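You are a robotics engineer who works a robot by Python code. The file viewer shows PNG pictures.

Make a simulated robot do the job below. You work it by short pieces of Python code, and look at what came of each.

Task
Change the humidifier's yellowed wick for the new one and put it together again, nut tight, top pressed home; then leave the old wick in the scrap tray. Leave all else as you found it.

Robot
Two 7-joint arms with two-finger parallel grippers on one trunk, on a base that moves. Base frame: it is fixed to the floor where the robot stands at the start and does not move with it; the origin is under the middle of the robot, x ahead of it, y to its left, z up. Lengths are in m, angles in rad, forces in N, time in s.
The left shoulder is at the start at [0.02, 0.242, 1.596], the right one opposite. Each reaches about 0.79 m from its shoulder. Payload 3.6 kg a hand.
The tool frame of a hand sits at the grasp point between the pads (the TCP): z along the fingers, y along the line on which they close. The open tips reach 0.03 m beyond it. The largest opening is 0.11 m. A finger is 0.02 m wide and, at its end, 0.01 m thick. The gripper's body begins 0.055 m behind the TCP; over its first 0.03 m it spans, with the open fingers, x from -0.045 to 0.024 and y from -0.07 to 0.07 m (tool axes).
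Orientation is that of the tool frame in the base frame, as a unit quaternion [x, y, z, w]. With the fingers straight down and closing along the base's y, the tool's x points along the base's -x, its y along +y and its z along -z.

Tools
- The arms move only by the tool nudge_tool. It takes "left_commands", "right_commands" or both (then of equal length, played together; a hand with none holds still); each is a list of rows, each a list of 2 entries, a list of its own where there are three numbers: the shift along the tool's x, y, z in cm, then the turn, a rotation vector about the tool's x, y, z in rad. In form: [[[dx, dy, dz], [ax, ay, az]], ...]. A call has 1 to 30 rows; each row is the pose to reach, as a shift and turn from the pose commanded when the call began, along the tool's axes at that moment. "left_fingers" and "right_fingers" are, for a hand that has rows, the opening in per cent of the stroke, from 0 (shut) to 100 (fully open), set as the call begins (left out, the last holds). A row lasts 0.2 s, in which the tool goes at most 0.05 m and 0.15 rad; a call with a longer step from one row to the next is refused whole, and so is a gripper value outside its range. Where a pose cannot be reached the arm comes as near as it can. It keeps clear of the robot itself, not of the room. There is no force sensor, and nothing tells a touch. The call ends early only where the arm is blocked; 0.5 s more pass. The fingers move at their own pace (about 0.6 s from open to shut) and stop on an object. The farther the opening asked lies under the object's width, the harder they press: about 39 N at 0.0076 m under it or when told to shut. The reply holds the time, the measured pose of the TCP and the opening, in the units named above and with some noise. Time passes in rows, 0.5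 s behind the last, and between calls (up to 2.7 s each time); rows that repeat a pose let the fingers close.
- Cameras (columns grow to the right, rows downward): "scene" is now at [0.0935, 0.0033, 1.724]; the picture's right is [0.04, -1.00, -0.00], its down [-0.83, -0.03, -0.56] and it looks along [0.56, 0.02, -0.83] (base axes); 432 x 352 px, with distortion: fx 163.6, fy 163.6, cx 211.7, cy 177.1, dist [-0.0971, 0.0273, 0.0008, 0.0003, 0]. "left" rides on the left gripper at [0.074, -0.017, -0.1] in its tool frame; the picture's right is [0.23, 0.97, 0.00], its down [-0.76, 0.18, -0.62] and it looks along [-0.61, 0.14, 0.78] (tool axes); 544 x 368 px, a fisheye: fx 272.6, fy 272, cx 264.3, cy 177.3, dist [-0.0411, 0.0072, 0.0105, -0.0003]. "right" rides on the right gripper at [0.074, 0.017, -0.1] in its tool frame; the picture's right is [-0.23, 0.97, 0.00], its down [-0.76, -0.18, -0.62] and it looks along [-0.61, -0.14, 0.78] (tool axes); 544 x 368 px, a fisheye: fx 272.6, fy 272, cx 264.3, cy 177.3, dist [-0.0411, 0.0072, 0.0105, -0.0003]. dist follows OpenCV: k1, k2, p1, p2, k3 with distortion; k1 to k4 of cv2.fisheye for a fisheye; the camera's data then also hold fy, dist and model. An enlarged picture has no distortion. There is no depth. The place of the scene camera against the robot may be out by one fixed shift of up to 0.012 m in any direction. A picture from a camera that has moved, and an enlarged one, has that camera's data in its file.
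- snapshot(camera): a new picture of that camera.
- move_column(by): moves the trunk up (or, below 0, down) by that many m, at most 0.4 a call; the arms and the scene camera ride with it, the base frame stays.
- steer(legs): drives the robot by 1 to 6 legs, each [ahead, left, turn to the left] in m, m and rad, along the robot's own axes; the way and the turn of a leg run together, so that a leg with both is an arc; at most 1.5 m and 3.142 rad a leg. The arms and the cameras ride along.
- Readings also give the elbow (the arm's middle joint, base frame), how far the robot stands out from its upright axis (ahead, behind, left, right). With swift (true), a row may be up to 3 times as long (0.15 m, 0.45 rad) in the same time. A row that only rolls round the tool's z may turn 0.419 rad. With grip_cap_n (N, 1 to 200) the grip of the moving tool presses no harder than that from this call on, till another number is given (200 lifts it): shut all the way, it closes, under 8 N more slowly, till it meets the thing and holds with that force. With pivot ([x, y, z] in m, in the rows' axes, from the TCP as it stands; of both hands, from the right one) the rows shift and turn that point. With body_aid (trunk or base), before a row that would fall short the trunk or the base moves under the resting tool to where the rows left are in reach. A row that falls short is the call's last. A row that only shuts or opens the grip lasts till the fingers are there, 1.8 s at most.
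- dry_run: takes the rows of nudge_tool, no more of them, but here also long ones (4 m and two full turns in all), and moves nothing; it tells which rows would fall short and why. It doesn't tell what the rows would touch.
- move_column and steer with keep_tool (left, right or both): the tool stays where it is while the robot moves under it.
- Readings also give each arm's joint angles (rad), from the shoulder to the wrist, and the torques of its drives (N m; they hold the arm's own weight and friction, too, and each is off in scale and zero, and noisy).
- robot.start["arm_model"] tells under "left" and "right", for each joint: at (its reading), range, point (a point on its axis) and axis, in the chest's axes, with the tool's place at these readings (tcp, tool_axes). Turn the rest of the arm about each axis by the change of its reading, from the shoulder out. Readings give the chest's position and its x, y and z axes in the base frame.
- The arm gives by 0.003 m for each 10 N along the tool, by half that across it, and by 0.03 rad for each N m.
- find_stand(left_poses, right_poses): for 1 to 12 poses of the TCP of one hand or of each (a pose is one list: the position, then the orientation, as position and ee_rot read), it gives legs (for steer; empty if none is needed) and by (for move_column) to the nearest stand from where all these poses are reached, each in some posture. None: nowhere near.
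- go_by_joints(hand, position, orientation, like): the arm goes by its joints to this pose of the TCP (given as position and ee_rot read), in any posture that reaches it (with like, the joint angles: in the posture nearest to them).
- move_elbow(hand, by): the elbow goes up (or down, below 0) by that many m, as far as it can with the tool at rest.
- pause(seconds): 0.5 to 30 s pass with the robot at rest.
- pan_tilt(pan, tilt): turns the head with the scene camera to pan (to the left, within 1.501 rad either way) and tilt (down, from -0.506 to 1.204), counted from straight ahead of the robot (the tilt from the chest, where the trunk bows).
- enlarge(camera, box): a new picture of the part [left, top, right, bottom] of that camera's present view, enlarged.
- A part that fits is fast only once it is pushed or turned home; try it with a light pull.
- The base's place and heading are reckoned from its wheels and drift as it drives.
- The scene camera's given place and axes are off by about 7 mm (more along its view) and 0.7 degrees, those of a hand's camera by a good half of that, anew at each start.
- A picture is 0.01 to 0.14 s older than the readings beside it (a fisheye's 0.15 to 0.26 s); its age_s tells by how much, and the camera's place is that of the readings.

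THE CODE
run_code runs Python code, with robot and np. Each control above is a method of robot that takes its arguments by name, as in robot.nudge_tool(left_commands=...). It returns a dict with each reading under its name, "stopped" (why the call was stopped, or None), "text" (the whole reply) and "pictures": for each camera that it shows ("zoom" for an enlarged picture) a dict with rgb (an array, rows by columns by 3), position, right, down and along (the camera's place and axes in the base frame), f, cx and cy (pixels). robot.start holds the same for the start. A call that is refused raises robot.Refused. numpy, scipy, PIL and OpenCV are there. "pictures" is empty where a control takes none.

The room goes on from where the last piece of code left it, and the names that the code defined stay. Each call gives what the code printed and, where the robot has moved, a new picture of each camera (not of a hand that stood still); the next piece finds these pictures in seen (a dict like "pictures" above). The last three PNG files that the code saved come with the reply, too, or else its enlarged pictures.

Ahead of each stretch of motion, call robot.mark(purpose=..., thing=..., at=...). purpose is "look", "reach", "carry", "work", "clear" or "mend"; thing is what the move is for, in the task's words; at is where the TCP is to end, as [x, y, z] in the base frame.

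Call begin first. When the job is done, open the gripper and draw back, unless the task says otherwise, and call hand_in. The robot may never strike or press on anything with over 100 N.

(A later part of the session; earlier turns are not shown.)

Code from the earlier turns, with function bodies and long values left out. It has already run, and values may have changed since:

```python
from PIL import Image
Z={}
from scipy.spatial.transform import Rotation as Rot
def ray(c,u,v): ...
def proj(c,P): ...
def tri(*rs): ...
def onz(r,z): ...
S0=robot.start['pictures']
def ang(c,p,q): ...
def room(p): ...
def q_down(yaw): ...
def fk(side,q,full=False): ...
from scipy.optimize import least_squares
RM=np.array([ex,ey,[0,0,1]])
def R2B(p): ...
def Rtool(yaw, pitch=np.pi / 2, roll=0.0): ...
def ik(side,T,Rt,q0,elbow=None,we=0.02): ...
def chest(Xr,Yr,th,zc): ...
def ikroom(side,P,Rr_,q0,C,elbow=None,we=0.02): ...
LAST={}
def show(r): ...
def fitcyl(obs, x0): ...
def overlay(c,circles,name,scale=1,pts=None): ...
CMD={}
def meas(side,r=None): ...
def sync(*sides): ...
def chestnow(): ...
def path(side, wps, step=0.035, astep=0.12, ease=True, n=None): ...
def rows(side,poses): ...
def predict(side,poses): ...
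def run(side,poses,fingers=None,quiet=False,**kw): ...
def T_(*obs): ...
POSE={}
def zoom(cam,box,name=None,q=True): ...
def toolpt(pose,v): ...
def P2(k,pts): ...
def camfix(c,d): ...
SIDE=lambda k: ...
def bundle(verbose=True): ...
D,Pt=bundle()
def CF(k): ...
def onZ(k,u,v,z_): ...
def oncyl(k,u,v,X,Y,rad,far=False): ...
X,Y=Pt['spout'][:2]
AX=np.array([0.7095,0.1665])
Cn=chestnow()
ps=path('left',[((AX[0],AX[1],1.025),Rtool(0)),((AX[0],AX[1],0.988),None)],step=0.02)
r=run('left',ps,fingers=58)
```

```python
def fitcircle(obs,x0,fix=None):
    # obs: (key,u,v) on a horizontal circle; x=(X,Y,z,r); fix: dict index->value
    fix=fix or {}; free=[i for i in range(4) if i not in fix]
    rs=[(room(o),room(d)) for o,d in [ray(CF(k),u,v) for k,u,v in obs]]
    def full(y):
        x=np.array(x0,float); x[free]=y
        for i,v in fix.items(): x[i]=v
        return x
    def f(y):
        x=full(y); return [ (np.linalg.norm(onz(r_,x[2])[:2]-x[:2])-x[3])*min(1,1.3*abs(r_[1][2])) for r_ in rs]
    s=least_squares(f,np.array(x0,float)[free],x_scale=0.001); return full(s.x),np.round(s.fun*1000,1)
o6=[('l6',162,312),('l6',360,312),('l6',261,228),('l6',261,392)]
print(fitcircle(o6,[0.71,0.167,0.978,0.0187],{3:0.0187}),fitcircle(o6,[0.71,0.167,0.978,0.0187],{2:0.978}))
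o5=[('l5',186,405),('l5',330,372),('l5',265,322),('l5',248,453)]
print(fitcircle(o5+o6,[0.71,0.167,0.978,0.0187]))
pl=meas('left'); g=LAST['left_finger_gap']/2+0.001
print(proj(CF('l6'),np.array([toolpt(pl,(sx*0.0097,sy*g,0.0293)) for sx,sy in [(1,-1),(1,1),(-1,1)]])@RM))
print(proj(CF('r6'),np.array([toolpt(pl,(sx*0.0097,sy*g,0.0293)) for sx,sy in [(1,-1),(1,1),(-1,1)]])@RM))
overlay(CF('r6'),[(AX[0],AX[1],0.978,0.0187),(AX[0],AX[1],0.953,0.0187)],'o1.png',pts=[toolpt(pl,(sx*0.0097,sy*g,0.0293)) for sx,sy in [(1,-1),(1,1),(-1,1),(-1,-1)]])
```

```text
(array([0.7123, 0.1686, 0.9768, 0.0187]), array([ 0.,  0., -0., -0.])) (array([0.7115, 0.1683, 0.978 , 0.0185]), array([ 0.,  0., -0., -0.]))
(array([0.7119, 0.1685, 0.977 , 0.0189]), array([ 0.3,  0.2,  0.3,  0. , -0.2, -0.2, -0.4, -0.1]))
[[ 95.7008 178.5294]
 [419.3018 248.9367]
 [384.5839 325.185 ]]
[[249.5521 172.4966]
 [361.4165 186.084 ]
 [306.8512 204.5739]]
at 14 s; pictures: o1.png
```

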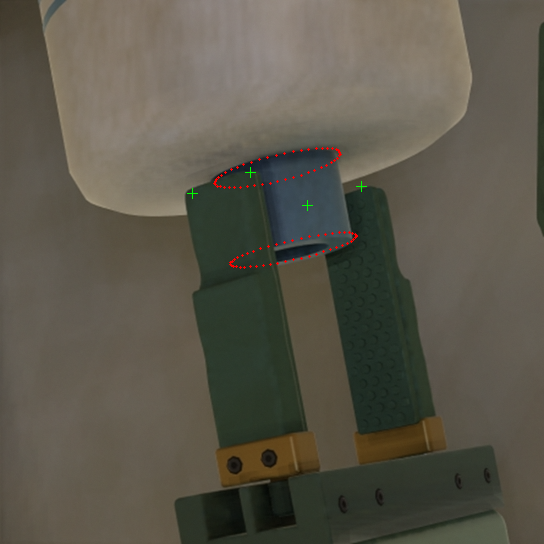

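```python
def mount(c,pose):
    p,Rm=pose; A=RM@np.array([c['right'],c['down'],c['along']]).T
    return Rm.T@(room(np.array(c['position']))-p),Rm.T@A
m0=mount(S0['left'],meas('left',robot.start)); print(m0)
for k in ('l5','fa','l6'):
    m=mount(Z[k],POSE[k][0]); print(k,m[0],Rot.from_matrix(m0[1].T@m[1]).as_rotvec(),Z[k]['position'],Z[k]['f'],Z[k]['age_s'])
m0r=mount(S0['right'],meas('right',robot.start)); print(m0r)
for k in ('r5','fd','r6'):
    m=mount(Z[k],POSE[k][1]); print(k,m[0],Rot.from_matrix(m0r[1].T@m[1]).as_rotvec())
m=mount(seen['left'],meas('left')); print(m[0])
for i in range(3):
    s=robot.snapshot(camera='left')['pictures']['left']; print(s['position'],s['along'])
```

```text
(array([ 0.0743, -0.0164, -0.0991]), array([[ 0.2274, -0.7619, -0.6064],
       [ 0.9738,  0.1775,  0.1421],
       [-0.0007, -0.6228,  0.7823]]))
l5 [ 0.0733 -0.0169 -0.1012] [-0.0019  0.0002  0.0015] [ 0.6438 -0.0714  1.1472] 698.1 0.218
fa [ 0.0733 -0.0169 -0.1012] [-0.0019  0.0002  0.0015] [ 0.6438 -0.0714  1.1472] 1405.7 0.218
l6 [ 0.0752 -0.0165 -0.1003] [ 0.0015 -0.0002 -0.0029] [ 0.6509 -0.0272  1.0888] 737.2 0.248
(array([ 0.0751,  0.017 , -0.1003]), array([[-0.2277, -0.7628, -0.6051],
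       [ 0.9737, -0.1771, -0.1432],
       [ 0.0021, -0.622 ,  0.783 ]]))
r5 [ 0.0745  0.0173 -0.1026] [-0.001   0.0026 -0.0007]
fd [ 0.0745  0.0173 -0.1026] [-0.001   0.0026 -0.0007]
r6 [ 0.076   0.0182 -0.1031] [-0.0022  0.0024 -0.0008]
[ 0.0752 -0.0165 -0.1003]
[ 0.6509 -0.0272  1.0888] [ 0.6241 -0.0283 -0.7808]
[ 0.6509 -0.0272  1.0888] [ 0.6241 -0.0283 -0.7808]
[ 0.6509 -0.0272  1.0888] [ 0.6241 -0.0283 -0.7808]
at 14 s; pictures: none, as the robot has not moved
```

```python
ML=mount(CF('fa'),POSE['fa'][0]); MR=mount(CF('fd'),POSE['fd'][1]); print(ML,MR)
def rigid(c,pose,M):
    c2=dict(c); c2['position']=RM.T@(pose[0]+pose[1]@M[0]); A=RM.T@pose[1]@M[1]; c2['right'],c2['down'],c2['along']=A.T; return c2
def CF(k):
    s=SIDE(k)
    if k in POSE and s in 'LR': return rigid(Z[k],POSE[k][0 if s=='L' else 1],ML if s=='L' else MR)
    return camfix(Z[k],D[s])
print(proj(CF('l6'),np.array([toolpt(pl,(sx*0.0097,sy*g,0.0293)) for sx,sy in [(1,-1),(1,1),(-1,1)]])@RM))
print(fitcircle(o6,[0.71,0.167,0.978,0.0187],{3:0.0187}),fitcircle(o5+o6,[0.71,0.167,0.978,0.0187]), pl[0])
```

```text
(array([ 0.0705, -0.0238, -0.1049]), array([[ 0.2259, -0.759 , -0.6107],
       [ 0.9742,  0.1744,  0.1435],
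       [-0.0024, -0.6273,  0.7787]])) (array([ 0.0674,  0.0176, -0.0954]), array([[-0.2262, -0.7608, -0.6083],
       [ 0.9739, -0.1873, -0.1279],
       [-0.0167, -0.6214,  0.7833]]))
[[ 98.8732 166.1575]
 [423.4373 236.0915]
 [388.5508 313.3917]]
(array([0.7144, 0.1683, 0.9781, 0.0187]), array([ 0.,  0., -0., -0.])) (array([0.7093, 0.1661, 0.9849, 0.0179]), array([ 0.9, -0.1,  1.1, -0.6, -0.9,  0.1, -1.1,  0.4])) [0.7095 0.1664 0.9888]
at 14 s; pictures: none, as the robot has not moved
```

```python
AX=np.array([0.714,0.1683])
zoom('right',[250,15,385,165],'r7a')
robot.mark(purpose='reach',thing='humidifier top',at=R2B((AX[0],AX[1],0.987)).tolist())
r=run('left',path('left',[((AX[0],AX[1],0.987),None)],n=1),fingers=45,quiet=True)
r=run('left',[CMD['left']],fingers=0)
zoom('left',[190,70,370,220],'l7')
TOPGRIP=CMD['left']
robot.mark(purpose='work',thing='humidifier top',at=R2B((AX[0],AX[1],0.999)).tolist())
r=run('left',path('left',[((AX[0],AX[1],0.999),None)],n=4))
zoom('right',[250,15,385,165],'r7')
```

```text
track err mm [0.2 0.7 0.3] rad [ 0.001 -0.004 -0.001]
stopped: None t 15.4
  left room [0.7145 0.1688 0.9869] gap 0.0375 elbow [0.4258 0.2042 1.1725] q [0.634, 0.019, -0.358, 1.129, 0.935, -2.1, 0.855] tq [13.65, -1.8, 1.47, 5.0, 0.05, -0.01, -0.07]
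  right room [ 0.5732 -0.1511  1.0404] gap 0.1099 elbow [ 0.306  -0.4963  1.1584] q [-0.234, 0.691, -0.483, 2.279, 0.717, -0.93, 0.211] tq [1.74, 5.37, 4.13, 5.11, -0.02, 0.59, 0.02]
  robot x, y, heading [0.2113, -0.1343, -0.1]
  stands out [0.565, 0.31, 0.301, 0.505]
  chest position [0.2217, -0.1342, 1.4081]
  chest axes [[0.9951, -0.0964, -0.0223], [0.0964, 0.9953, 0.0], [0.0222, -0.0022, 0.9998]]
  head pan, tilt [0.042, 0.974]
  track err mm [ 0.5  0.5 -0.1] rad [ 0.001 -0.004 -0.001]
stopped: None t 16.5
  left room [0.7144 0.1677 0.9996] gap 0.0375 elbow [0.4251 0.2011 1.1668] q [0.634, 0.01, -0.335, 1.168, 0.96, -2.171, 0.89] tq [17.02, -2.1, 1.83, 6.75, -0.05, 0.09, -0.16]
  right room [ 0.5731 -0.1511  1.0405] gap 0.1099 elbow [ 0.306  -0.4963  1.1584] q [-0.232, 0.691, -0.483, 2.279, 0.717, -0.93, 0.213] tq [1.34, 5.14, 4.18, 5.1, 0.0, 0.63, -0.05]
  robot x, y, heading [0.2113, -0.1343, -0.1]
  stands out [0.565, 0.31, 0.3, 0.505]
  chest position [0.2216, -0.1341, 1.4081]
  chest axes [[0.9951, -0.0963, -0.0223], [0.0964, 0.9953, 0.0], [0.0222, -0.0021, 0.9998]]
  head pan, tilt [0.042, 0.974]
  track err mm [ 0.4 -0.6  0.6] rad [-0.002 -0.002 -0.001]
at 17 s; pictures: scene, left, 060_zoom.png, 063_zoom.png, 065_zoom.png
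```

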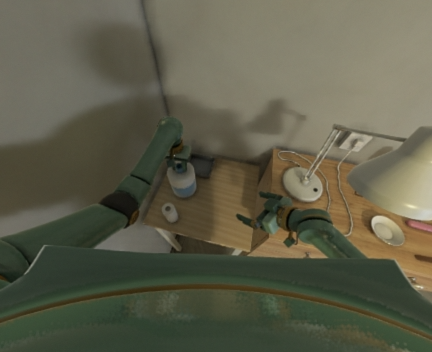

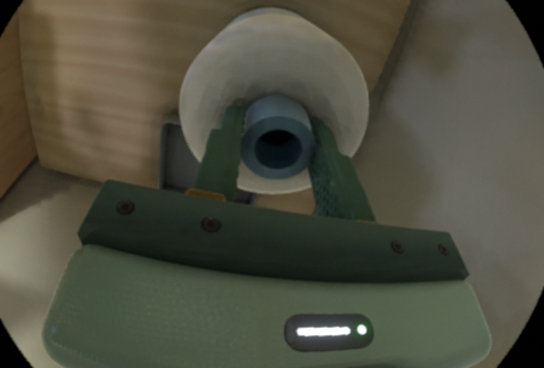

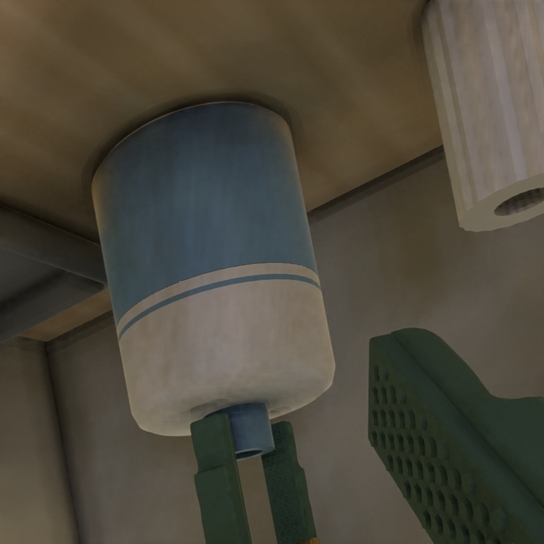

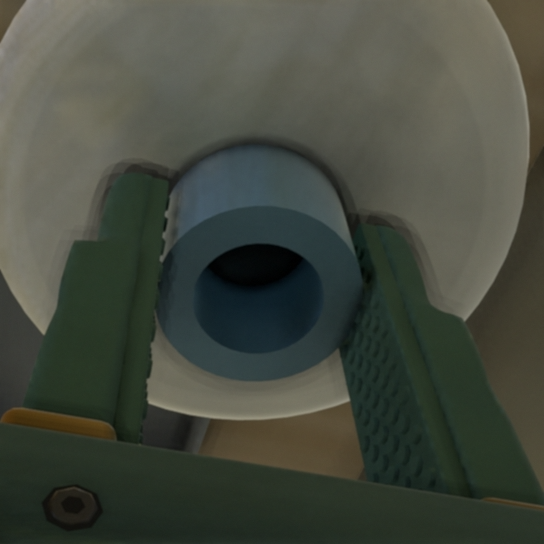

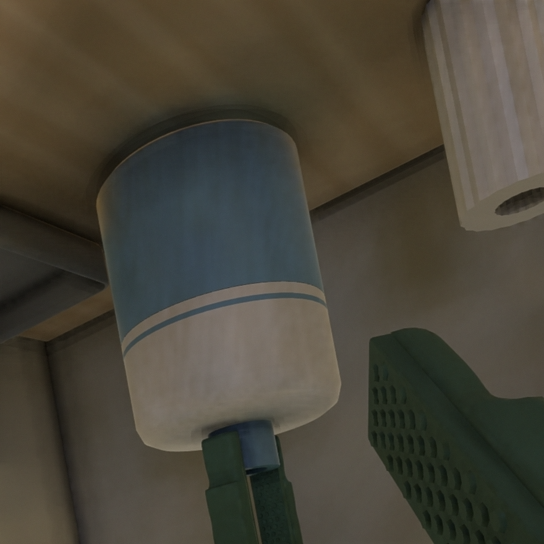

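```python
robot.mark(purpose='mend',thing='humidifier',at=R2B(TOPGRIP[0]).tolist())
r=run('left',path('left',[(TOPGRIP[0],None)],n=3))
def chestmodel(Xr,Yr,th,zc):
    pit=np.interp(zc,[1.30,1.365,1.408,1.596],[0.06,0.035,0.022,0.001]); off=np.interp(zc,[1.30,1.365,1.408,1.596],[0.016,0.012,0.010,0])
    Rc=(Rot.from_euler('z',th)*Rot.from_euler('y',-pit)).as_matrix()
    return np.array([Xr+off*np.cos(th),Yr+off*np.sin(th),zc]),Rc
print(chestnow(),chestmodel(0.240,-0.072,np.radians(10.1),1.408))
print('leg',room(onz(ray(camfix(Z['rbase'],D['R']),291,311),0.0)),room(onz(ray(camfix(Z['lbase'],D['L']),140,262),0.0)))
def holdpose(yaw,p=np.radians(35),d0=0.023,zc=0.866):
    Rr_=Rtool(yaw,p); corner=np.array([AX[0]-d0*np.cos(yaw),AX[1]-d0*np.sin(yaw),zc])
    return corner-Rr_@np.array([-0.01,0,0.03]),Rr_
for th,zc in [(10.1,1.355),(18,1.37),(18,1.35),(20,1.36)]:
    Cc=chestmodel(0.240,-0.072,np.radians(th),zc); print(th,zc)
    for P,pt in [((0.714,0.168,1.08),90),((0.714,0.168,0.92),90),((0.549,0.182,0.88),90),((0.62,0.17,1.04),80),((0.55,0.05,1.0),80),((0.55,0.0,0.9),90),((0.53,0.1,0.83),90)]:
        q,e1,e2,el,wr=ikroom('left',P,Rtool(0,np.radians(pt)),LAST['left_joint angles'],Cc,elbow=(0.35,0.14,1.1),we=0.002)
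        print('  ',P,e1,e2,np.round(q,2),el)
    for yw in (80,88):
        q,e1,e2,el,wr=ikroom('right',*holdpose(np.radians(yw)),LAST['right_joint angles'],Cc); print('  R',yw,e1,e2,np.round(q,2),el,wr)
```

```text
stopped: None t 17.6
  left room [0.7142 0.1689 0.9878] gap 0.0375 elbow [0.4248 0.2058 1.1731] q [0.639, 0.026, -0.374, 1.119, 0.944, -2.086, 0.857] tq [16.96, -1.75, 2.31, 7.05, 0.03, 0.04, -0.15]
  right room [ 0.573  -0.151   1.0404] gap 0.1099 elbow [ 0.3068 -0.4948  1.1619] q [-0.234, 0.689, -0.485, 2.272, 0.716, -0.923, 0.208] tq [1.9, 5.32, 3.83, 5.35, 0.01, 0.6, -0.03]
  robot x, y, heading [0.2113, -0.1343, -0.1]
  stands out [0.566, 0.31, 0.303, 0.504]
  chest position [0.2221, -0.1347, 1.4104]
  chest axes [[0.9951, -0.0963, -0.0218], [0.0964, 0.9953, -0.0001], [0.0217, -0.002, 0.9998]]
  head pan, tilt [0.042, 0.974]
  track err mm [0.2 0.6 0.8] rad [ 0.    -0.002 -0.001]
(array([ 0.2503, -0.0696,  1.4104]), array([[ 0.984 , -0.1765,  0.0214],
       [ 0.1766,  0.9843,  0.0039],
       [-0.0218, -0.0001,  0.9998]])) (array([ 0.2498, -0.0702,  1.408 ]), array([[ 0.9843, -0.1754, -0.0217],
       [ 0.1753,  0.9845, -0.0039],
       [ 0.022 ,  0.    ,  0.9998]]))
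leg [ 0.4896 -0.1516  0.    ] [ 0.4987 -0.1501 -0.    ]
10.1 1.355
   (0.714, 0.168, 1.08) 0.0 0.0 [ 0.78  0.18 -0.55  1.42  1.8  -2.78  1.62] [0.4603 0.2555 1.1617]
   (0.714, 0.168, 0.92) 0.0 0.0 [ 0.55 -0.04 -0.26  1.09  0.8  -2.05  0.76] [0.4252 0.1866 1.112 ]
   (0.549, 0.182, 0.88) 0.0 0.0 [-0.03  0.03 -0.17  1.75  0.81 -2.2   0.78] [0.2608 0.1824 1.0444]
   (0.62, 0.17, 1.04) 0.0 0.0 [ 0.3   0.15 -0.33  1.97  1.55 -2.86  1.56] [0.3499 0.2314 1.073 ]
   (0.55, 0.05, 1.0) 0.0 0.0 [-0.02 -0.16 -0.5   2.08  0.89 -2.64  1.31] [0.27   0.114  1.0507]
   (0.55, 0.0, 0.9) 0.0 0.0 [ 0.1  -0.07 -0.69  1.65  0.85 -2.26  1.34] [0.3014 0.1432 1.0524]
   (0.53, 0.1, 0.83) 0.0 0.0 [-0.02  0.1  -0.51  1.62  0.72 -1.93  0.97] [0.2572 0.1934 1.0446]
  R 80 0.0 0.0 [ 0.48 -0.21 -0.46  0.69  1.28 -0.82 -1.15] [ 0.4689 -0.1967  1.1058] [ 0.6778 -0.0376  0.9839]
  R 88 0.0 0.0 [ 0.67 -0.3  -0.18  0.31  1.32 -0.95 -1.48] [ 0.5082 -0.1711  1.1493] [ 0.7068 -0.0406  0.9839]
18 1.37
   (0.714, 0.168, 1.08) 0.0 0.0 [ 0.74 -0.28 -0.14  1.2   1.01 -2.66  1.05] [0.4405 0.1531 1.1767]
   (0.714, 0.168, 0.92) 0.0 0.0 [ 0.72 -0.15 -0.42  0.73  0.74 -1.79  0.63] [0.4303 0.1842 1.1646]
   (0.549, 0.182, 0.88) 0.0 0.0 [ 0.09  0.02 -0.33  1.58  0.77 -2.08  0.73] [0.2597 0.1865 1.0648]
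   (0.62, 0.17, 1.04) 0.0 0.0 [ 0.29 -0.2  -0.21  1.81  0.97 -2.63  0.97] [0.3333 0.1414 1.0909]
   (0.55, 0.05, 1.0) 0.0 0.0 [ 0.09 -0.1  -0.65  1.93  0.92 -2.51  1.31] [0.2689 0.139  1.0677]
   (0.55, 0.0, 0.9) 0.0 0.0 [ 0.2  -0.11 -0.82  1.48  0.83 -2.13  1.26] [0.298  0.1417 1.0761]
   (0.53, 0.1, 0.83) 0.0 0.0 [ 0.1   0.05 -0.65  1.44  0.7  -1.84  0.9 ] [0.2574 0.1864 1.0643]
  R 80 0.0 0.0 [ 0.39 -0.06 -0.48  0.85  1.31 -0.76 -1.07] [ 0.4784 -0.2131  1.099 ] [ 0.6778 -0.0375  0.9839]
  R 88 0.0 0.0 [ 0.49 -0.13 -0.32  0.66  1.39 -0.96 -1.28] [ 0.4985 -0.1907  1.1177] [ 0.7068 -0.0406  0.9839]
18 1.35
   (0.714, 0.168, 1.08) 0.0 0.0 [ 0.75 -0.35 -0.04  1.23  0.98 -2.78  1.07] [0.4463 0.1354 1.1652]
   (0.714, 0.168, 0.92) 0.0 0.0 [ 0.69 -0.14 -0.39  0.84  0.77 -1.91  0.69] [0.4266 0.1844 1.1394]
   (0.549, 0.182, 0.88) 0.0 0.0 [ 0.08  0.   -0.31  1.64  0.81 -2.19  0.77] [0.2607 0.1809 1.0447]
   (0.62, 0.17, 1.04) 0.0 0.0 [ 0.29 -0.3  -0.14  1.84  0.96 -2.76  0.97] [0.344  0.1153 1.0798]
   (0.55, 0.05, 1.0) 0.0 0.0 [ 0.06 -0.19 -0.6   1.98  0.94 -2.64  1.32] [0.2698 0.1144 1.0512]
   (0.55, 0.0, 0.9) 0.0 0.0 [ 0.18 -0.12 -0.8   1.54  0.88 -2.24  1.31] [0.2981 0.1384 1.0562]
   (0.53, 0.1, 0.83) 0.0 0.0 [ 0.08  0.05 -0.63  1.52  0.74 -1.94  0.94] [0.2547 0.1859 1.0437]
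  R 80 0.0 0.0 [ 0.37 -0.01 -0.57  0.98  1.27 -0.77 -0.9 ] [ 0.481  -0.2291  1.0757] [ 0.6778 -0.0375  0.9839]
  R 88 0.0 0.0 [ 0.44 -0.07 -0.41  0.83  1.38 -0.98 -1.12] [ 0.4943 -0.207   1.0887] [ 0.7068 -0.0406  0.9839]
20 1.36
   (0.714, 0.168, 1.08) 0.0 0.0 [ 0.77 -0.31 -0.15  1.15  1.01 -2.66  1.05] [0.4404 0.1535 1.1769]
   (0.714, 0.168, 0.92) 0.0 0.0 [ 0.75 -0.18 -0.44  0.7   0.75 -1.79  0.63] [0.43   0.1826 1.1636]
   (0.549, 0.182, 0.88) 0.0 0.0 [ 0.12  0.01 -0.36  1.58  0.79 -2.13  0.74] [0.2599 0.1835 1.0566]
   (0.62, 0.17, 1.04) 0.0 0.0 [ 0.31 -0.24 -0.22  1.79  0.98 -2.67  0.98] [0.3362 0.1348 1.0871]
   (0.55, 0.05, 1.0) 0.0 0.0 [ 0.1  -0.14 -0.66  1.93  0.94 -2.56  1.32] [0.2694 0.1302 1.0607]
   (0.55, 0.0, 0.9) 0.0 0.0 [ 0.21 -0.13 -0.84  1.48  0.86 -2.17  1.27] [0.297  0.1389 1.0687]
   (0.53, 0.1, 0.83) 0.0 0.0 [ 0.12  0.04 -0.67  1.45  0.72 -1.88  0.91] [0.2554 0.184  1.0556]
  R 80 0.0 0.0 [ 0.36  0.01 -0.55  0.98  1.28 -0.75 -0.93] [ 0.4839 -0.2284  1.0829] [ 0.6778 -0.0375  0.9839]
  R 88 0.0 0.0 [ 0.43 -0.05 -0.39  0.82  1.39 -0.96 -1.15] [ 0.497  -0.206   1.0954] [ 0.7068 -0.0406  0.9839]
at 18 s; pictures: scene, left
```

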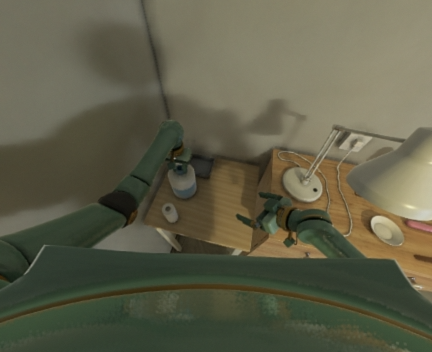

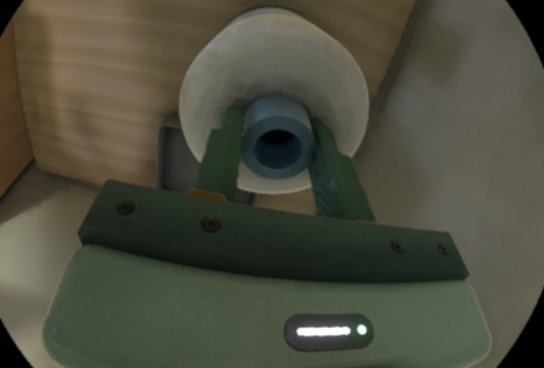

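```python
def chestmodel(Xr,Yr,th,zc):
    pit=np.interp(zc,[1.30,1.365,1.408,1.596],[0.06,0.035,0.022,0.001]); off=np.interp(zc,[1.30,1.365,1.408,1.596],[0.016,0.012,0.010,0])
    Rc=(Rot.from_euler('z',th)*Rot.from_euler('y',pit)).as_matrix()
    return np.array([Xr+off*np.cos(th),Yr+off*np.sin(th),zc]),Rc
HP=holdpose(np.radians(86))
robot.mark(purpose='reach',thing='humidifier base',at=R2B(HP[0]).tolist())
r=robot.steer(legs=[[-0.008,0.01,0.135]],keep_tool='left'); show(r)
if not r['stopped']:
    r=robot.move_column(by=-0.055,keep_tool='left'); show(r)
zoom('right',[230,5,420,195],'r8'); zoom('left',[190,70,370,220],'l8')
```

```text
stopped: None t 19.6
  left room [0.7141 0.1685 0.9879] gap 0.0375 elbow [0.4243 0.1973 1.2126] q [0.82, -0.133, -0.489, 0.77, 0.857, -1.873, 0.716] tq [18.44, -3.71, 1.86, 6.9, -0.05, 0.15, -0.16]
  right room [ 0.5689 -0.0993  1.0407] gap 0.1099 elbow [ 0.3534 -0.4769  1.1647] q [-0.234, 0.689, -0.485, 2.272, 0.716, -0.923, 0.208] tq [1.43, 5.54, 4.26, 5.12, -0.01, 0.59, 0.01]
  robot x, y, heading [0.202, -0.122, 0.04]
  stands out [0.589, 0.297, 0.302, 0.504]
  chest position [0.2138, -0.1243, 1.41]
  chest axes [[0.999, 0.0381, -0.0219], [-0.0381, 0.9993, -0.0002], [0.0219, 0.001, 0.9998]]
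  head pan, tilt [0.042, 0.974]
stopped: None t 21.2
  left room [0.7137 0.1681 0.9881] gap 0.0375 elbow [0.4256 0.1954 1.1502] q [0.792, -0.145, -0.391, 1.019, 0.946, -2.204, 0.881] tq [18.16, -4.0, 1.38, 6.69, 0.05, 0.13, -0.15]
  right room [ 0.5705 -0.0988  0.9833] gap 0.1099 elbow [ 0.3803 -0.4932  1.1254] q [-0.155, 0.794, -0.604, 2.285, 0.606, -0.853, 0.358] tq [1.35, 5.12, 4.52, 4.62, -0.09, 0.65, -0.06]
  robot x, y, heading [0.202, -0.122, 0.04]
  stands out [0.586, 0.297, 0.302, 0.528]
  chest position [0.2188, -0.1242, 1.3564]
  chest axes [[0.9985, 0.0379, -0.0393], [-0.0379, 0.9993, 0.0], [0.0393, 0.0015, 0.9992]]
  head pan, tilt [0.042, 0.974]
at 21 s; pictures: scene, right, 071_zoom.png, 072_zoom.png
```

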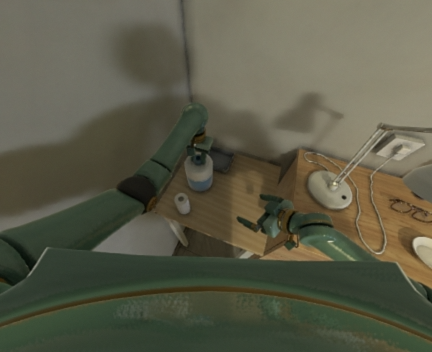

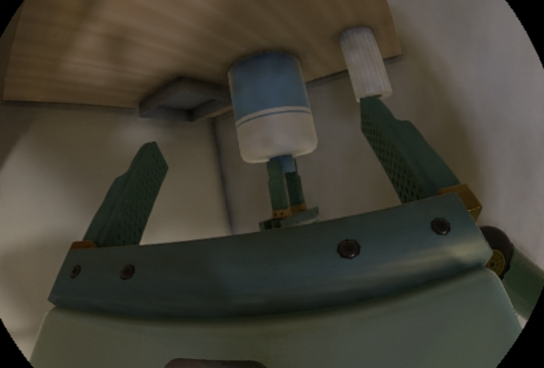

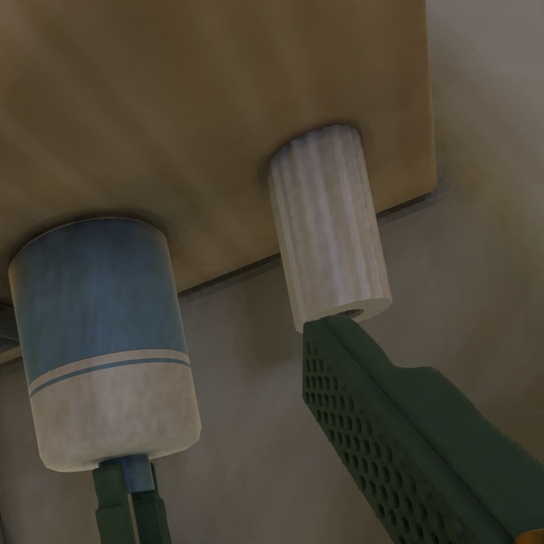

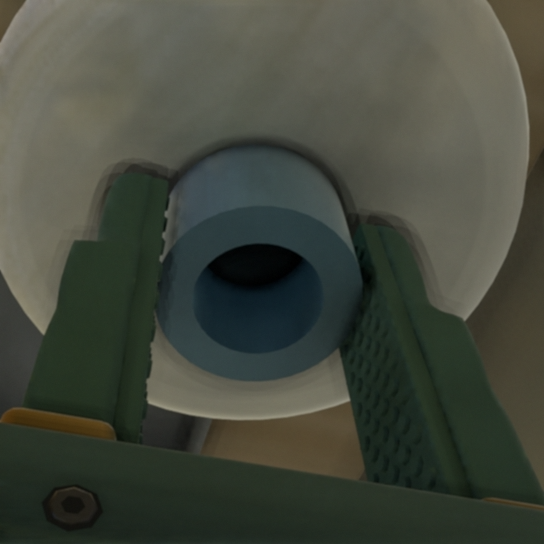

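```python
sync()
print(fitcyl([(CF('r8'),30,395),(CF('r8'),189,355),(CF('r8'),10,275),(CF('r8'),168,245)],[0.71,0.17,0.059]))
print(fitcyl([(CF('r8'),272,185),(CF('r8'),364,150),(CF('r8'),294,315),(CF('r8'),388,285)],[0.55,0.18,0.026]))
yw=np.radians(86); u_=np.array([np.cos(yw),np.sin(yw),0])
HP=holdpose(yw); pre=HP[0]-0.035*u_
print(HP[0],pre)
ps=path('right',[(pre-0.05*u_+[-0.015,0,0.025],HP[1]),(pre,HP[1])],step=0.03)
predict('right',ps)
q,e1,e2,el,wr=ikroom('right',pre,HP[1],LAST['right_joint angles'],chestnow(),elbow=(0.45,-0.25,1.03),we=0.002); print(np.round(q,2),e1,el,wr)
Cn=chestnow(); q0=np.array(LAST['right_joint angles'])
for s_ in np.linspace(0,1,6):
    t,r_,p,_=fk('right',q0*(1-s_)+q*s_,True); print(Cn[1]@t+Cn[0],Cn[1]@p[3]+Cn[0],Cn[1]@p[5]+Cn[0])
```

```text
(array([ 0.5021, -0.1946,  0.    ]), array([ 0.,  0., -0.,  0.]))
(array([ 0.5021, -0.1946,  0.    ]), array([-0.,  0., -0., -0.]))
[0.7103 0.1151 0.875 ] [0.7078 0.0802 0.875 ]
0 [ 0.5795 -0.089   0.977 ] err 0.0 0.0 elbow [ 0.3958 -0.4833  1.1213] q [-0.08  0.78 -0.65  2.22  0.66 -0.82  0.3 ]
3 [ 0.6335 -0.0303  0.9391] err 0.0 0.0 elbow [ 0.4684 -0.4302  1.1119] q [ 0.29  0.68 -0.89  1.83  1.01 -0.64 -0.12]
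6 [0.6875 0.0283 0.9013] err 0.0 0.0 elbow [ 0.5107 -0.346   1.1027] q [ 0.51  0.44 -0.95  1.33  1.63 -0.68 -0.84]
9 [0.7078 0.0802 0.875 ] err 0.0 0.0 elbow [ 0.518  -0.2705  1.1007] q [ 0.59  0.21 -0.91  0.97  1.73 -0.71 -1.07]
[ 0.45  0.04 -0.44  0.97  1.43 -0.98 -1.07] 0.0 [ 0.4776 -0.2378  1.0799] [ 0.6971 -0.0751  0.984 ]
[ 0.5684 -0.099   0.986 ] [ 0.3817 -0.4914  1.1252] [ 0.5022 -0.2286  1.1081]
[ 0.6236 -0.0879  0.9403] [ 0.3955 -0.4485  1.0957] [ 0.5577 -0.21    1.0701]
[ 0.6666 -0.0659  0.9057] [ 0.4144 -0.4     1.0753] [ 0.6082 -0.1879  1.0391]
[ 0.6955 -0.0302  0.8824] [ 0.436  -0.3475  1.0655] [ 0.65   -0.1593  1.0141]
[0.7095 0.0195 0.8718] [ 0.4579 -0.2928  1.0671] [ 0.6804 -0.1219  0.9954]
[0.7078 0.0802 0.8751] [ 0.4776 -0.2378  1.0799] [ 0.6971 -0.0751  0.984 ]
at 21 s; pictures: none, as the robot has not moved
```

```python
def fitcyl(obs,x0,rfix=None):
    rs=[(room(o),room(d)) for o,d in [ray(c,u,v) for c,u,v in obs]]
    ns=[]
    for o,d in rs:
        n=np.array([-d[1],d[0]]);n/=np.linalg.norm(n); ns.append(n*np.sign((np.array(x0[:2])-o[:2])@n))
    A=np.array([[n[0],n[1],-1] for n in ns]); b=np.array([n@o[:2] for n,(o,d) in zip(ns,rs)])
    if rfix is not None:
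        x=np.append(np.linalg.lstsq(A[:,:2],b+rfix,rcond=None)[0],rfix)
    else: x=np.linalg.lstsq(A,b,rcond=None)[0]
    return x,np.round((A@x-b)*1000,1)
print(fitcyl([(CF('r8'),30,395),(CF('r8'),189,355),(CF('r8'),10,275),(CF('r8'),168,245)],[0.71,0.17,0.059],0.059))
print(fitcyl([(CF('r8'),272,185),(CF('r8'),364,150),(CF('r8'),294,315),(CF('r8'),388,285)],[0.55,0.18,0.026],0.0255))
robot.mark(purpose='reach',thing='humidifier base',at=R2B(HP[0]).tolist())
r=run('right',ps,fingers=100)
zoom('right',[110,0,440,240],'r9'); zoom('scene',[165,140,245,220],'s9')
```

```text
(array([0.7077, 0.1646, 0.059 ]), array([ 0.8, -0.2, -0.8,  0.2]))
(array([0.5484, 0.1705, 0.0255]), array([-1.3,  1. ,  1.2, -1.1]))
stopped: None t 23.8
  left room [0.714  0.1682 0.9879] gap 0.0375 elbow [0.4256 0.1954 1.1502] q [0.792, -0.145, -0.391, 1.018, 0.946, -2.203, 0.881] tq [18.11, -3.65, 1.83, 6.9, 0.07, 0.05, -0.11]
  right room [0.7062 0.079  0.876 ] gap 0.1099 elbow [ 0.5313 -0.2805  1.1083] q [0.637, 0.26, -1.054, 1.0, 1.808, -0.616, -1.061] tq [12.59, 0.76, 4.82, 4.2, 0.28, 0.41, -0.03]
  robot x, y, heading [0.202, -0.122, 0.04]
  stands out [0.586, 0.297, 0.302, 0.376]
  chest position [0.2191, -0.1242, 1.3563]
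  chest axes [[0.9985, 0.0379, -0.0396], [-0.0379, 0.9993, 0.0001], [0.0395, 0.0014, 0.9992]]
  head pan, tilt [0.042, 0.974]
  track err mm [-1.7 -1.2  1. ] rad [-0.002 -0.001 -0.006]
at 24 s; pictures: scene, right, 075_zoom.png, 076_zoom.png
```

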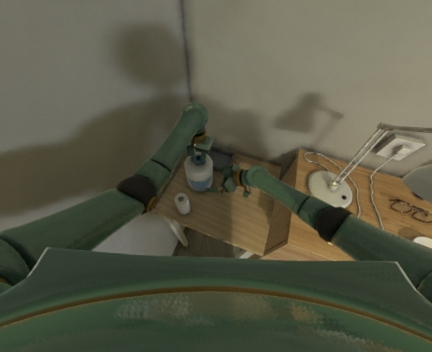

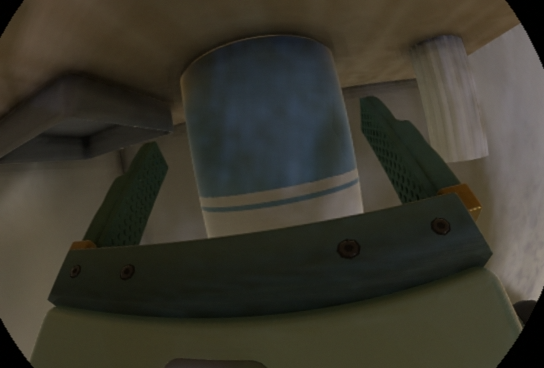

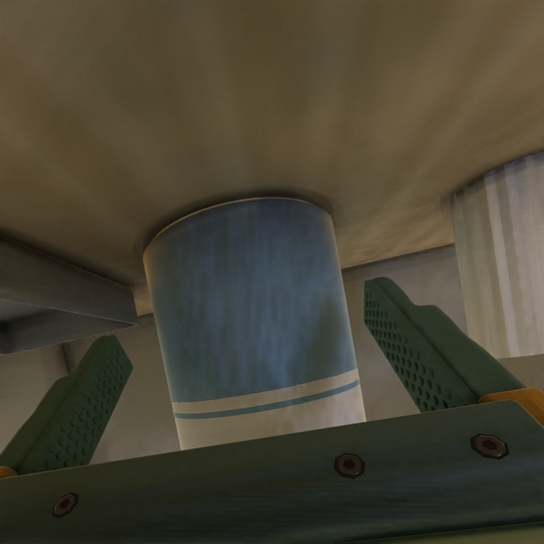

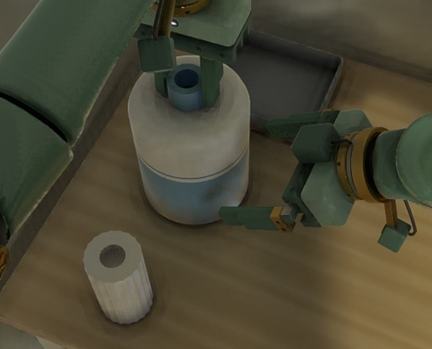

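```python
zoom('right',[165,25,375,235],'r9b')
im=Z['r9b']['rgb'].astype(float)
Image.fromarray(np.clip(im*1.8,0,255).astype(np.uint8)).resize((1088,1088),Image.BICUBIC).save('o1.png')
```

```text
at 24 s; pictures: o1.png
```

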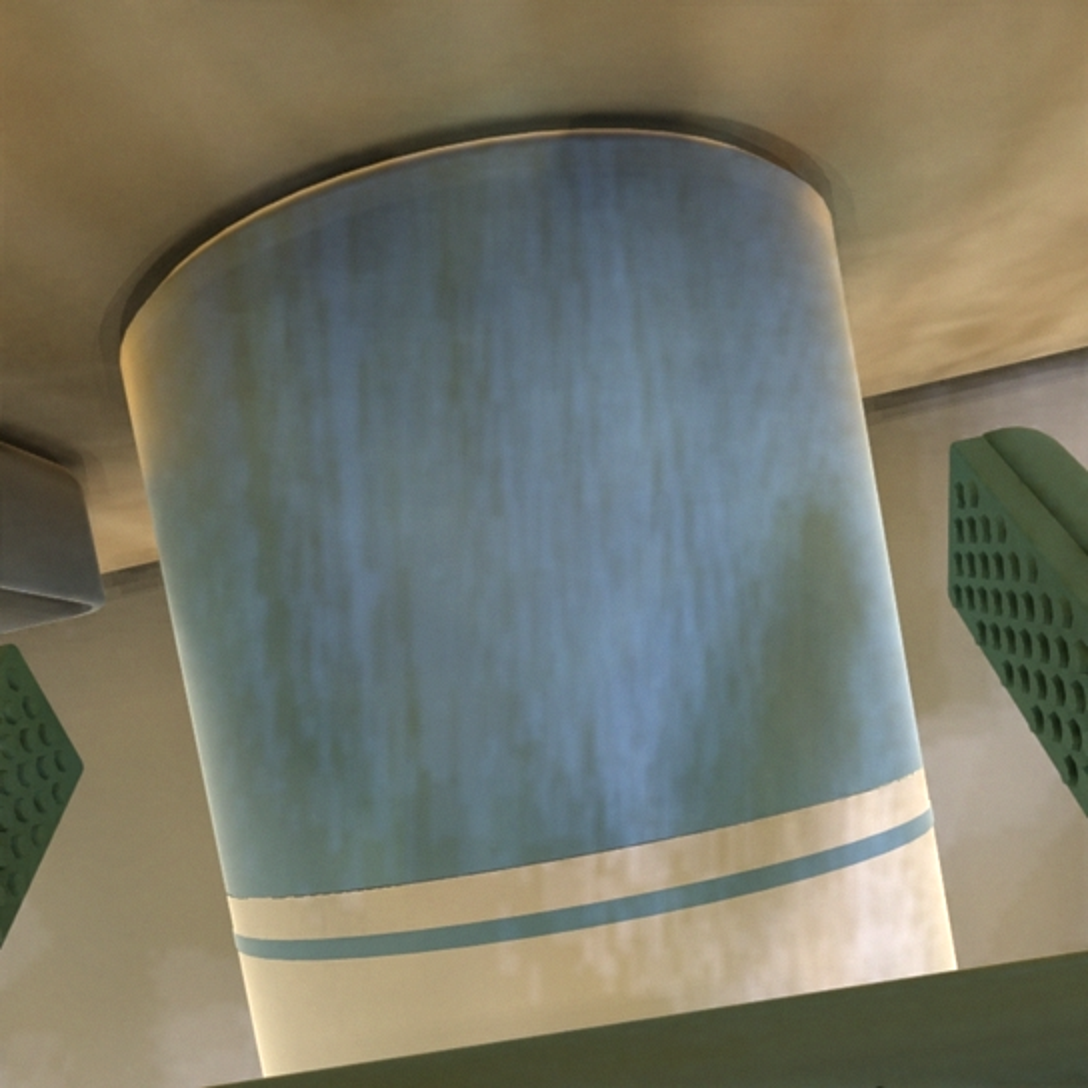

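```python
h=lambda u,v:((u+.5)/2-.5,(v+.5)/2-.5)
sil=[(CF('r9b'),*h(128,390)),(CF('r9b'),*h(226,890)),(CF('r9b'),*h(840,260)),(CF('r9b'),*h(921,770))]
for rf in (0.057,0.058,0.059,0.06): print(fitcyl(sil,[0.71,0.17,0.059],rf))
print(fitcyl(sil+[(CF('r8'),30,395),(CF('r8'),189,355),(CF('r8'),10,275),(CF('r8'),168,245)],[0.71,0.17,0.059]))
x,_=fitcyl(sil,[0.71,0.17,0.059],0.059)
print('seam',oncyl('r9b',*h(570,855),*x),'bottom',oncyl('r9b',*h(520,135),*x))
pr=meas('right'); print([toolpt(pr,(sx*0.01,sy*0.056,0.0293)) for sx in (-1,1) for sy in (-1,1)])
print(proj(CF('r9b'),np.array([toolpt(pr,(sx*0.0097,sy*0.056,0.0293)) for sx in (-1,1) for sy in (-1,1)])@RM)*2)
print(fitcircle([('l8',156,292),('l8',362,292),('l8',259,206),('l8',259,381)],[0.71,0.167,0.978,0.0187],{3:0.0187}),meas('left')[0])
```

```text
(array([0.7098, 0.157 , 0.057 ]), array([-0.5,  0.5,  0.7, -0.8]))
(array([0.7104, 0.1604, 0.058 ]), array([-0.5,  0.5,  0.8, -0.8]))
(array([0.7109, 0.1637, 0.059 ]), array([-0.5,  0.5,  0.8, -0.8]))
(array([0.7114, 0.1671, 0.06  ]), array([-0.6,  0.5,  0.8, -0.8]))
(array([0.7119, 0.1714, 0.0607]), array([ 0.2,  1.3,  1.1, -0.5, -0. , -0.5, -1.6, -0.1]))
seam [0.7027 0.1053 0.8895] bottom [0.6922 0.1078 0.8029]
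[array([0.7643, 0.1044, 0.8674]), array([0.6526, 0.1129, 0.8673]), array([0.7634, 0.093 , 0.851 ]), array([0.6517, 0.1014, 0.8509])]
[[ 85.6554 770.7967]
 [947.3041 592.8469]
 [ 14.6864 647.3789]
 [947.9114 439.1855]]
(array([0.7133, 0.168 , 0.9805, 0.0187]), array([-0.1, -0.1,  0.1,  0.1])) [0.714  0.1682 0.9879]
at 24 s; pictures: none, as the robot has not moved
```

```python
def run2(pl_,pr_,lf=None,rf=None,**kw):
    n=max(len(pl_),len(pr_)); pl_=pl_+[pl_[-1]]*(n-len(pl_)); pr_=pr_+[pr_[-1]]*(n-len(pr_))
    a=dict(left_commands=rows('left',pl_),right_commands=rows('right',pr_))
    if lf is not None: a['left_fingers']=lf
    if rf is not None: a['right_fingers']=rf
    r=robot.nudge_tool(**a,**kw); CMD['left']=pl_[-1]; CMD['right']=pr_[-1]; show(r)
    for s in ('left','right'):
        p,Rm=meas(s); print('  track',s,np.round((p-CMD[s][0])*1000,1),np.round(Rot.from_matrix(Rm@CMD[s][1].T).as_rotvec(),3))
    return r
tgt=CMD['right'][0]+np.array([0.0008,0.0329,-0.001])
r=run2(path('left',[(CMD['left'][0]+[0,0,-0.002],None)],n=2),path('right',[(tgt,None)],n=4))
zoom('right',[130,25,410,235],'r10a')
r=run('right',[CMD['right']],fingers=0)
zoom('right',[130,25,410,235],'r10'); zoom('scene',[175,145,245,205],'s10')
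```

```text
stopped: None t 24.9
  left room [0.7138 0.1682 0.9878] gap 0.0375 elbow [0.4256 0.1954 1.1502] q [0.794, -0.145, -0.391, 1.016, 0.944, -2.201, 0.88] tq [16.28, -3.57, 1.49, 6.24, -0.02, 0.11, -0.05]
  right room [0.7071 0.1121 0.8742] gap 0.1099 elbow [ 0.5321 -0.2443  1.1133] q [0.67, 0.15, -1.042, 0.871, 1.805, -0.616, -1.094] tq [12.92, -0.7, 4.31, 4.09, 0.25, 0.34, 0.0]
  robot x, y, heading [0.202, -0.122, 0.04]
  stands out [0.586, 0.297, 0.302, 0.342]
  chest position [0.2185, -0.1241, 1.3564]
  chest axes [[0.9985, 0.0378, -0.0392], [-0.0379, 0.9993, -0.0001], [0.0391, 0.0016, 0.9992]]
  head pan, tilt [0.042, 0.974]
  track left [0.1 0.1 1.7] [0. 0. 0.]
  track right [-1.5 -1.   0.2] [-0.002 -0.002 -0.003]
stopped: None t 25.9
  left room [0.7138 0.1685 0.9879] gap 0.0375 elbow [0.4256 0.1954 1.1502] q [0.794, -0.145, -0.391, 1.018, 0.946, -2.203, 0.874] tq [16.69, -4.06, 1.52, 5.73, 0.19, 0.48, 0.1]
  right room [0.7068 0.1112 0.8752] gap 0.1056 elbow [ 0.5298 -0.2426  1.114 ] q [0.674, 0.15, -1.044, 0.869, 1.805, -0.62, -1.089] tq [12.66, -2.94, 4.21, 4.77, 0.59, 0.0, -0.03]
  robot x, y, heading [0.202, -0.122, 0.04]
  stands out [0.586, 0.297, 0.302, 0.342]
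  chest position [0.2188, -0.1242, 1.3563]
  chest axes [[0.9985, 0.0378, -0.0393], [-0.0378, 0.9993, 0.0], [0.0393, 0.0015, 0.9992]]
  head pan, tilt [0.042, 0.974]
  track err mm [-1.9 -1.9  1.2] rad [-0.007  0.001 -0.001]
at 26 s; pictures: scene, right, 080_zoom.png, 082_zoom.png, 083_zoom.png
```

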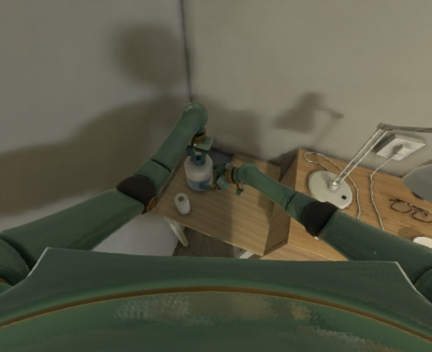

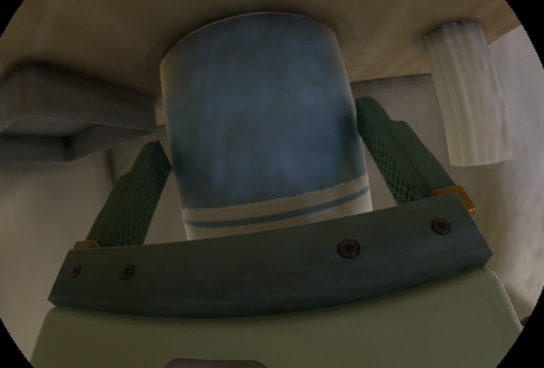

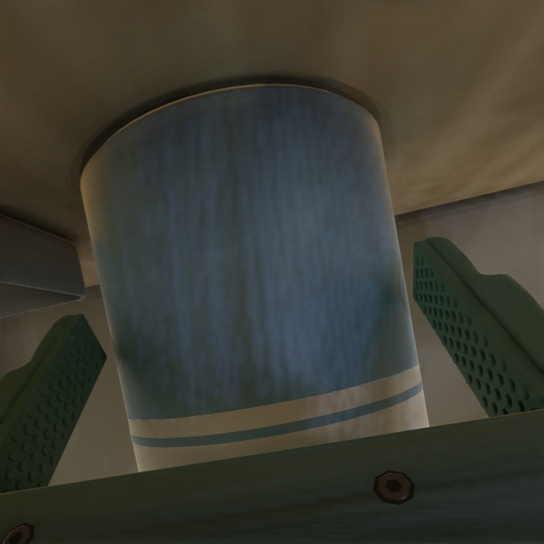

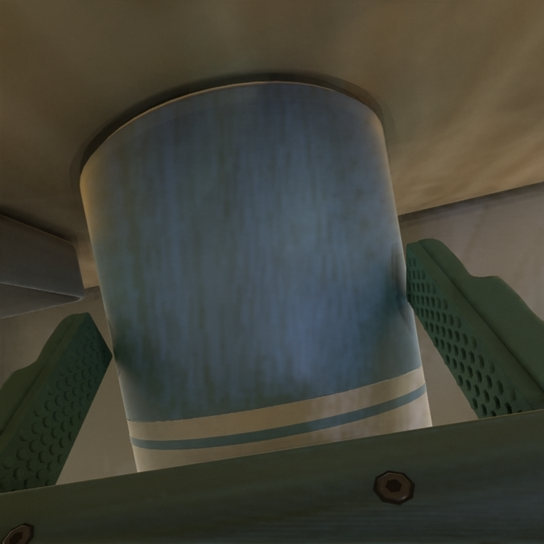

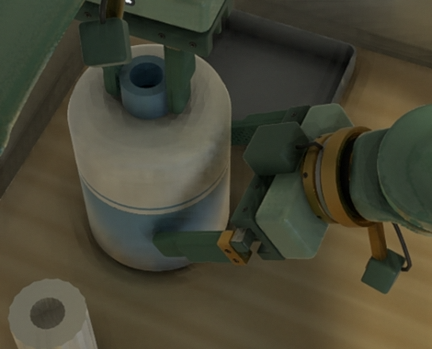

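```python
HOME=meas('left'); AX=HOME[0][:2].copy(); print(HOME)
robot.mark(purpose='work',thing='humidifier top',at=R2B(CMD['left'][0]+[0,0,0.022]).tolist())
r=run('left',path('left',[(CMD['left'][0]+[0,0,0.022],None)],n=5))
zoom('right',[130,25,410,235],'r11'); zoom('scene',[175,145,245,205],'s11')
```

```text
(array([0.7138, 0.1685, 0.9879]), array([[-1.    ,  0.0089,  0.    ],
       [ 0.0089,  1.    ,  0.    ],
       [ 0.    ,  0.    , -1.    ]]))
stopped: None t 27.4
  left room [0.714  0.1685 1.0093] gap 0.0375 elbow [0.4279 0.19   1.1524] q [0.801, -0.166, -0.347, 1.068, 0.977, -2.316, 0.934] tq [16.27, -4.26, 1.26, 5.71, 0.11, -0.05, -0.03]
  right room [0.7079 0.1109 0.8757] gap 0.1045 elbow [ 0.53   -0.2449  1.1113] q [0.674, 0.152, -1.045, 0.873, 1.803, -0.62, -1.087] tq [14.5, -1.74, 5.48, 4.83, 0.47, 0.63, 0.01]
  robot x, y, heading [0.202, -0.122, 0.04]
  stands out [0.585, 0.297, 0.303, 0.343]
  chest position [0.2187, -0.1244, 1.3563]
  chest axes [[0.9985, 0.0378, -0.0393], [-0.0378, 0.9993, 0.0002], [0.0393, 0.0013, 0.9992]]
  head pan, tilt [0.042, 0.974]
  track err mm [0.3 0.4 1.2] rad [0.002 0.    0.   ]
at 27 s; pictures: scene, left, 086_zoom.png, 087_zoom.png
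```

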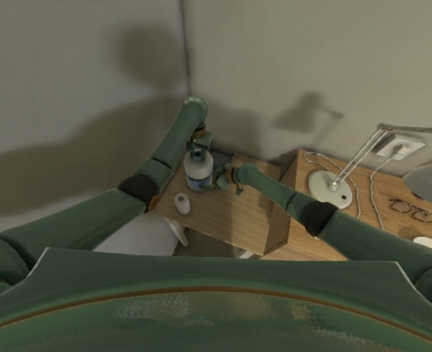

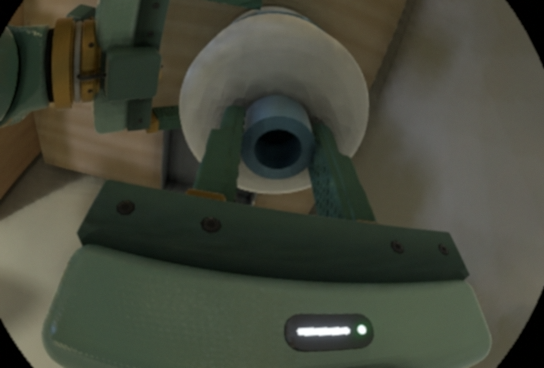

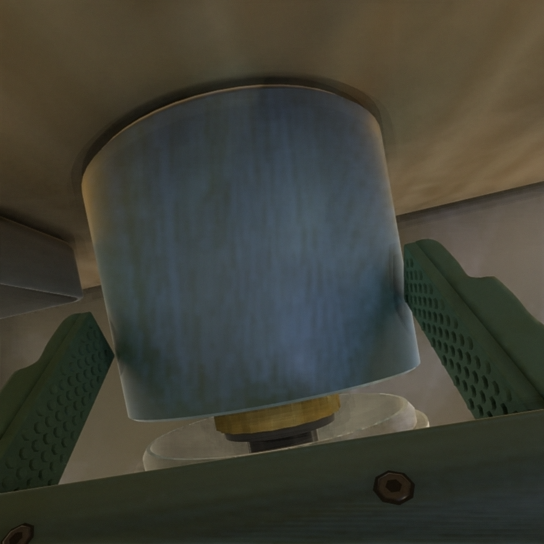

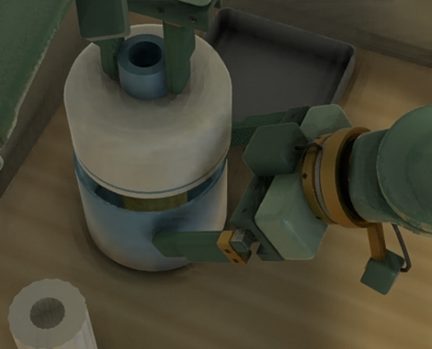

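```python
def save(k,name='o1.png',gain=1.6,sc=2,flip=False):
    im=np.clip(Z[k]['rgb'].astype(float)*gain,0,255).astype(np.uint8)
    I=Image.fromarray(im); I=I.resize((int(I.width*sc),int(I.height*sc)),Image.BICUBIC); I.save(name)
zoom('right',[180,170,390,260],'r11b'); save('r11b')
ps=path('left',[((AX[0],AX[1],1.068),None)],step=0.025); predict('left',ps)
```

```text
0 [0.7138 0.1682 1.0196] err 0.0 0.0 elbow [0.4296 0.1866 1.1558] q [ 0.81 -0.18 -0.33  1.08  0.99 -2.36  0.95]
3 [0.7138 0.1685 1.068 ] err 0.0 0.0 elbow [0.4386 0.168  1.1672] q [ 0.84 -0.25 -0.2   1.16  1.06 -2.64  1.09]
at 27 s; pictures: o1.png
```

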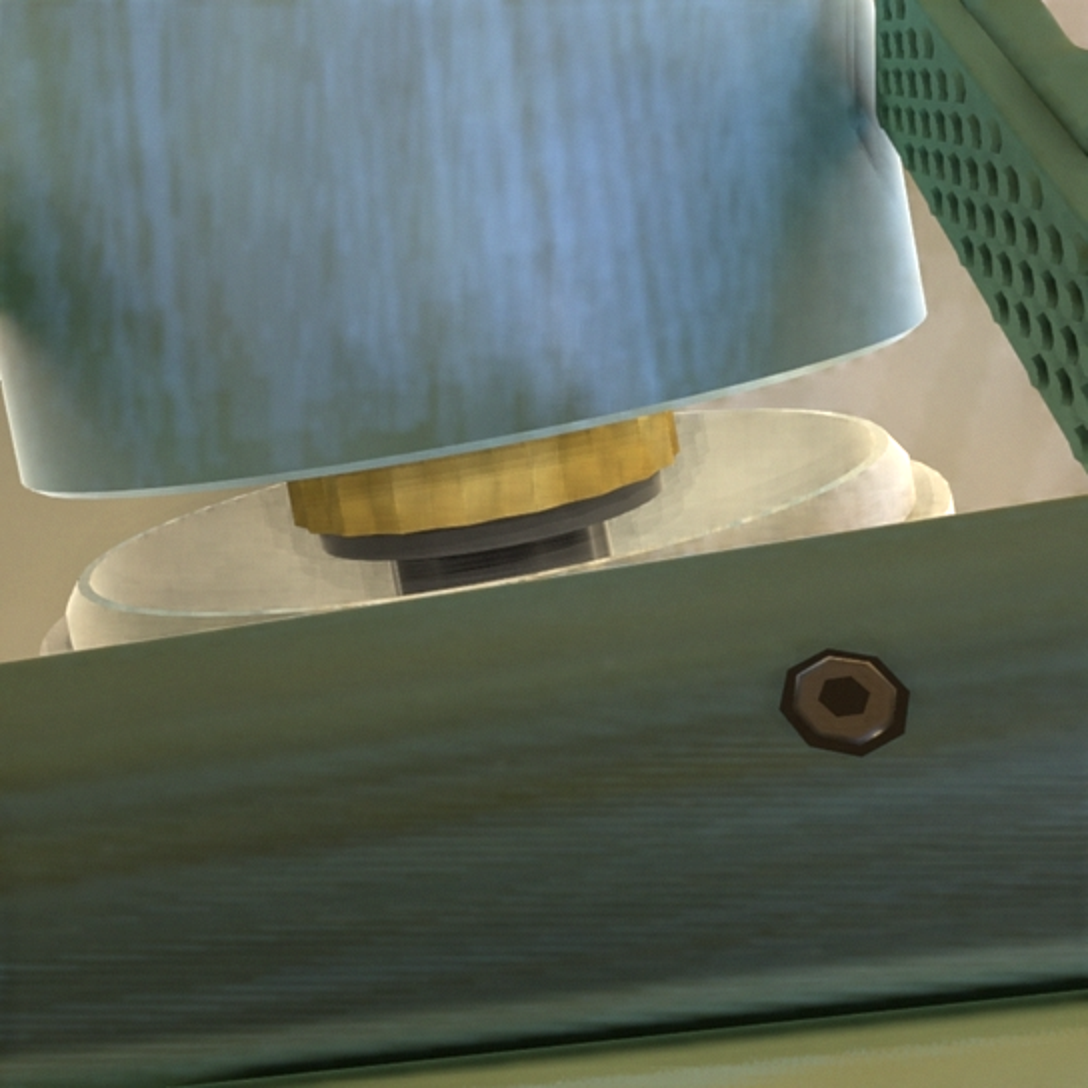

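```python
k='r11b'
xb,_=fitcyl([(CF(k),*h(15,450)),(CF(k),*h(922,280))],[0.71,0.17,0.059],0.0595); print('base',xb)
print('rim z',oncyl(k,*h(480,452),*xb))
for nm,a_,b_ in [('wick',(290,500),(677,440)),('flange',(322,540),(660,482)),('nut',(394,575),(609,540)),('skirt bottom',(78,590),(882,435)),('skirt',(67,630),(912,470)),('top',(41,650),(954,500))]:
    rs=[(room(o),room(d)) for o,d in (ray(CF(k),*h(*a_)),ray(CF(k),*h(*b_)))]
    ds=[abs(np.cross(np.append(xb[:2]-o[:2],0),np.append(d[:2]/np.linalg.norm(d[:2]),0))[2]) for o,d in rs]; print(nm,np.round(ds,4),np.mean(ds))
print('wick top',oncyl(k,*h(490,520),xb[0],xb[1],0.0255),'flange top',oncyl(k,*h(490,548),xb[0],xb[1],0.0225))
print('skirt bottom near',oncyl(k,*h(700,535),xb[0],xb[1],0.053),oncyl(k,*h(250,615),xb[0],xb[1],0.053),' far',oncyl(k,*h(700,409),xb[0],xb[1],0.053,True),oncyl(k,*h(270,488),xb[0],xb[1],0.053,True))
```

```text
base [0.7117 0.1674 0.0595]
rim z [0.7017 0.1087 0.8915]
wick [0.0269 0.0264] 0.026632479749295113
flange [0.0237 0.0231] 0.023432552122415254
nut [0.0151 0.0149] 0.014985601783401224
skirt bottom [0.0557 0.0518] 0.053742508670514944
skirt [0.058  0.0545] 0.056239238435474945
top [0.0614 0.0586] 0.06003454283096854
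wick top [0.7079 0.1422 0.9043] flange top [0.7091 0.1451 0.9082]
skirt bottom near [0.684  0.1222 0.9052] [0.73   0.1176 0.9053]  far [0.6815 0.2109 0.9049] [0.7539 0.1994 0.9042]
at 27 s; pictures: none, as the robot has not moved
```

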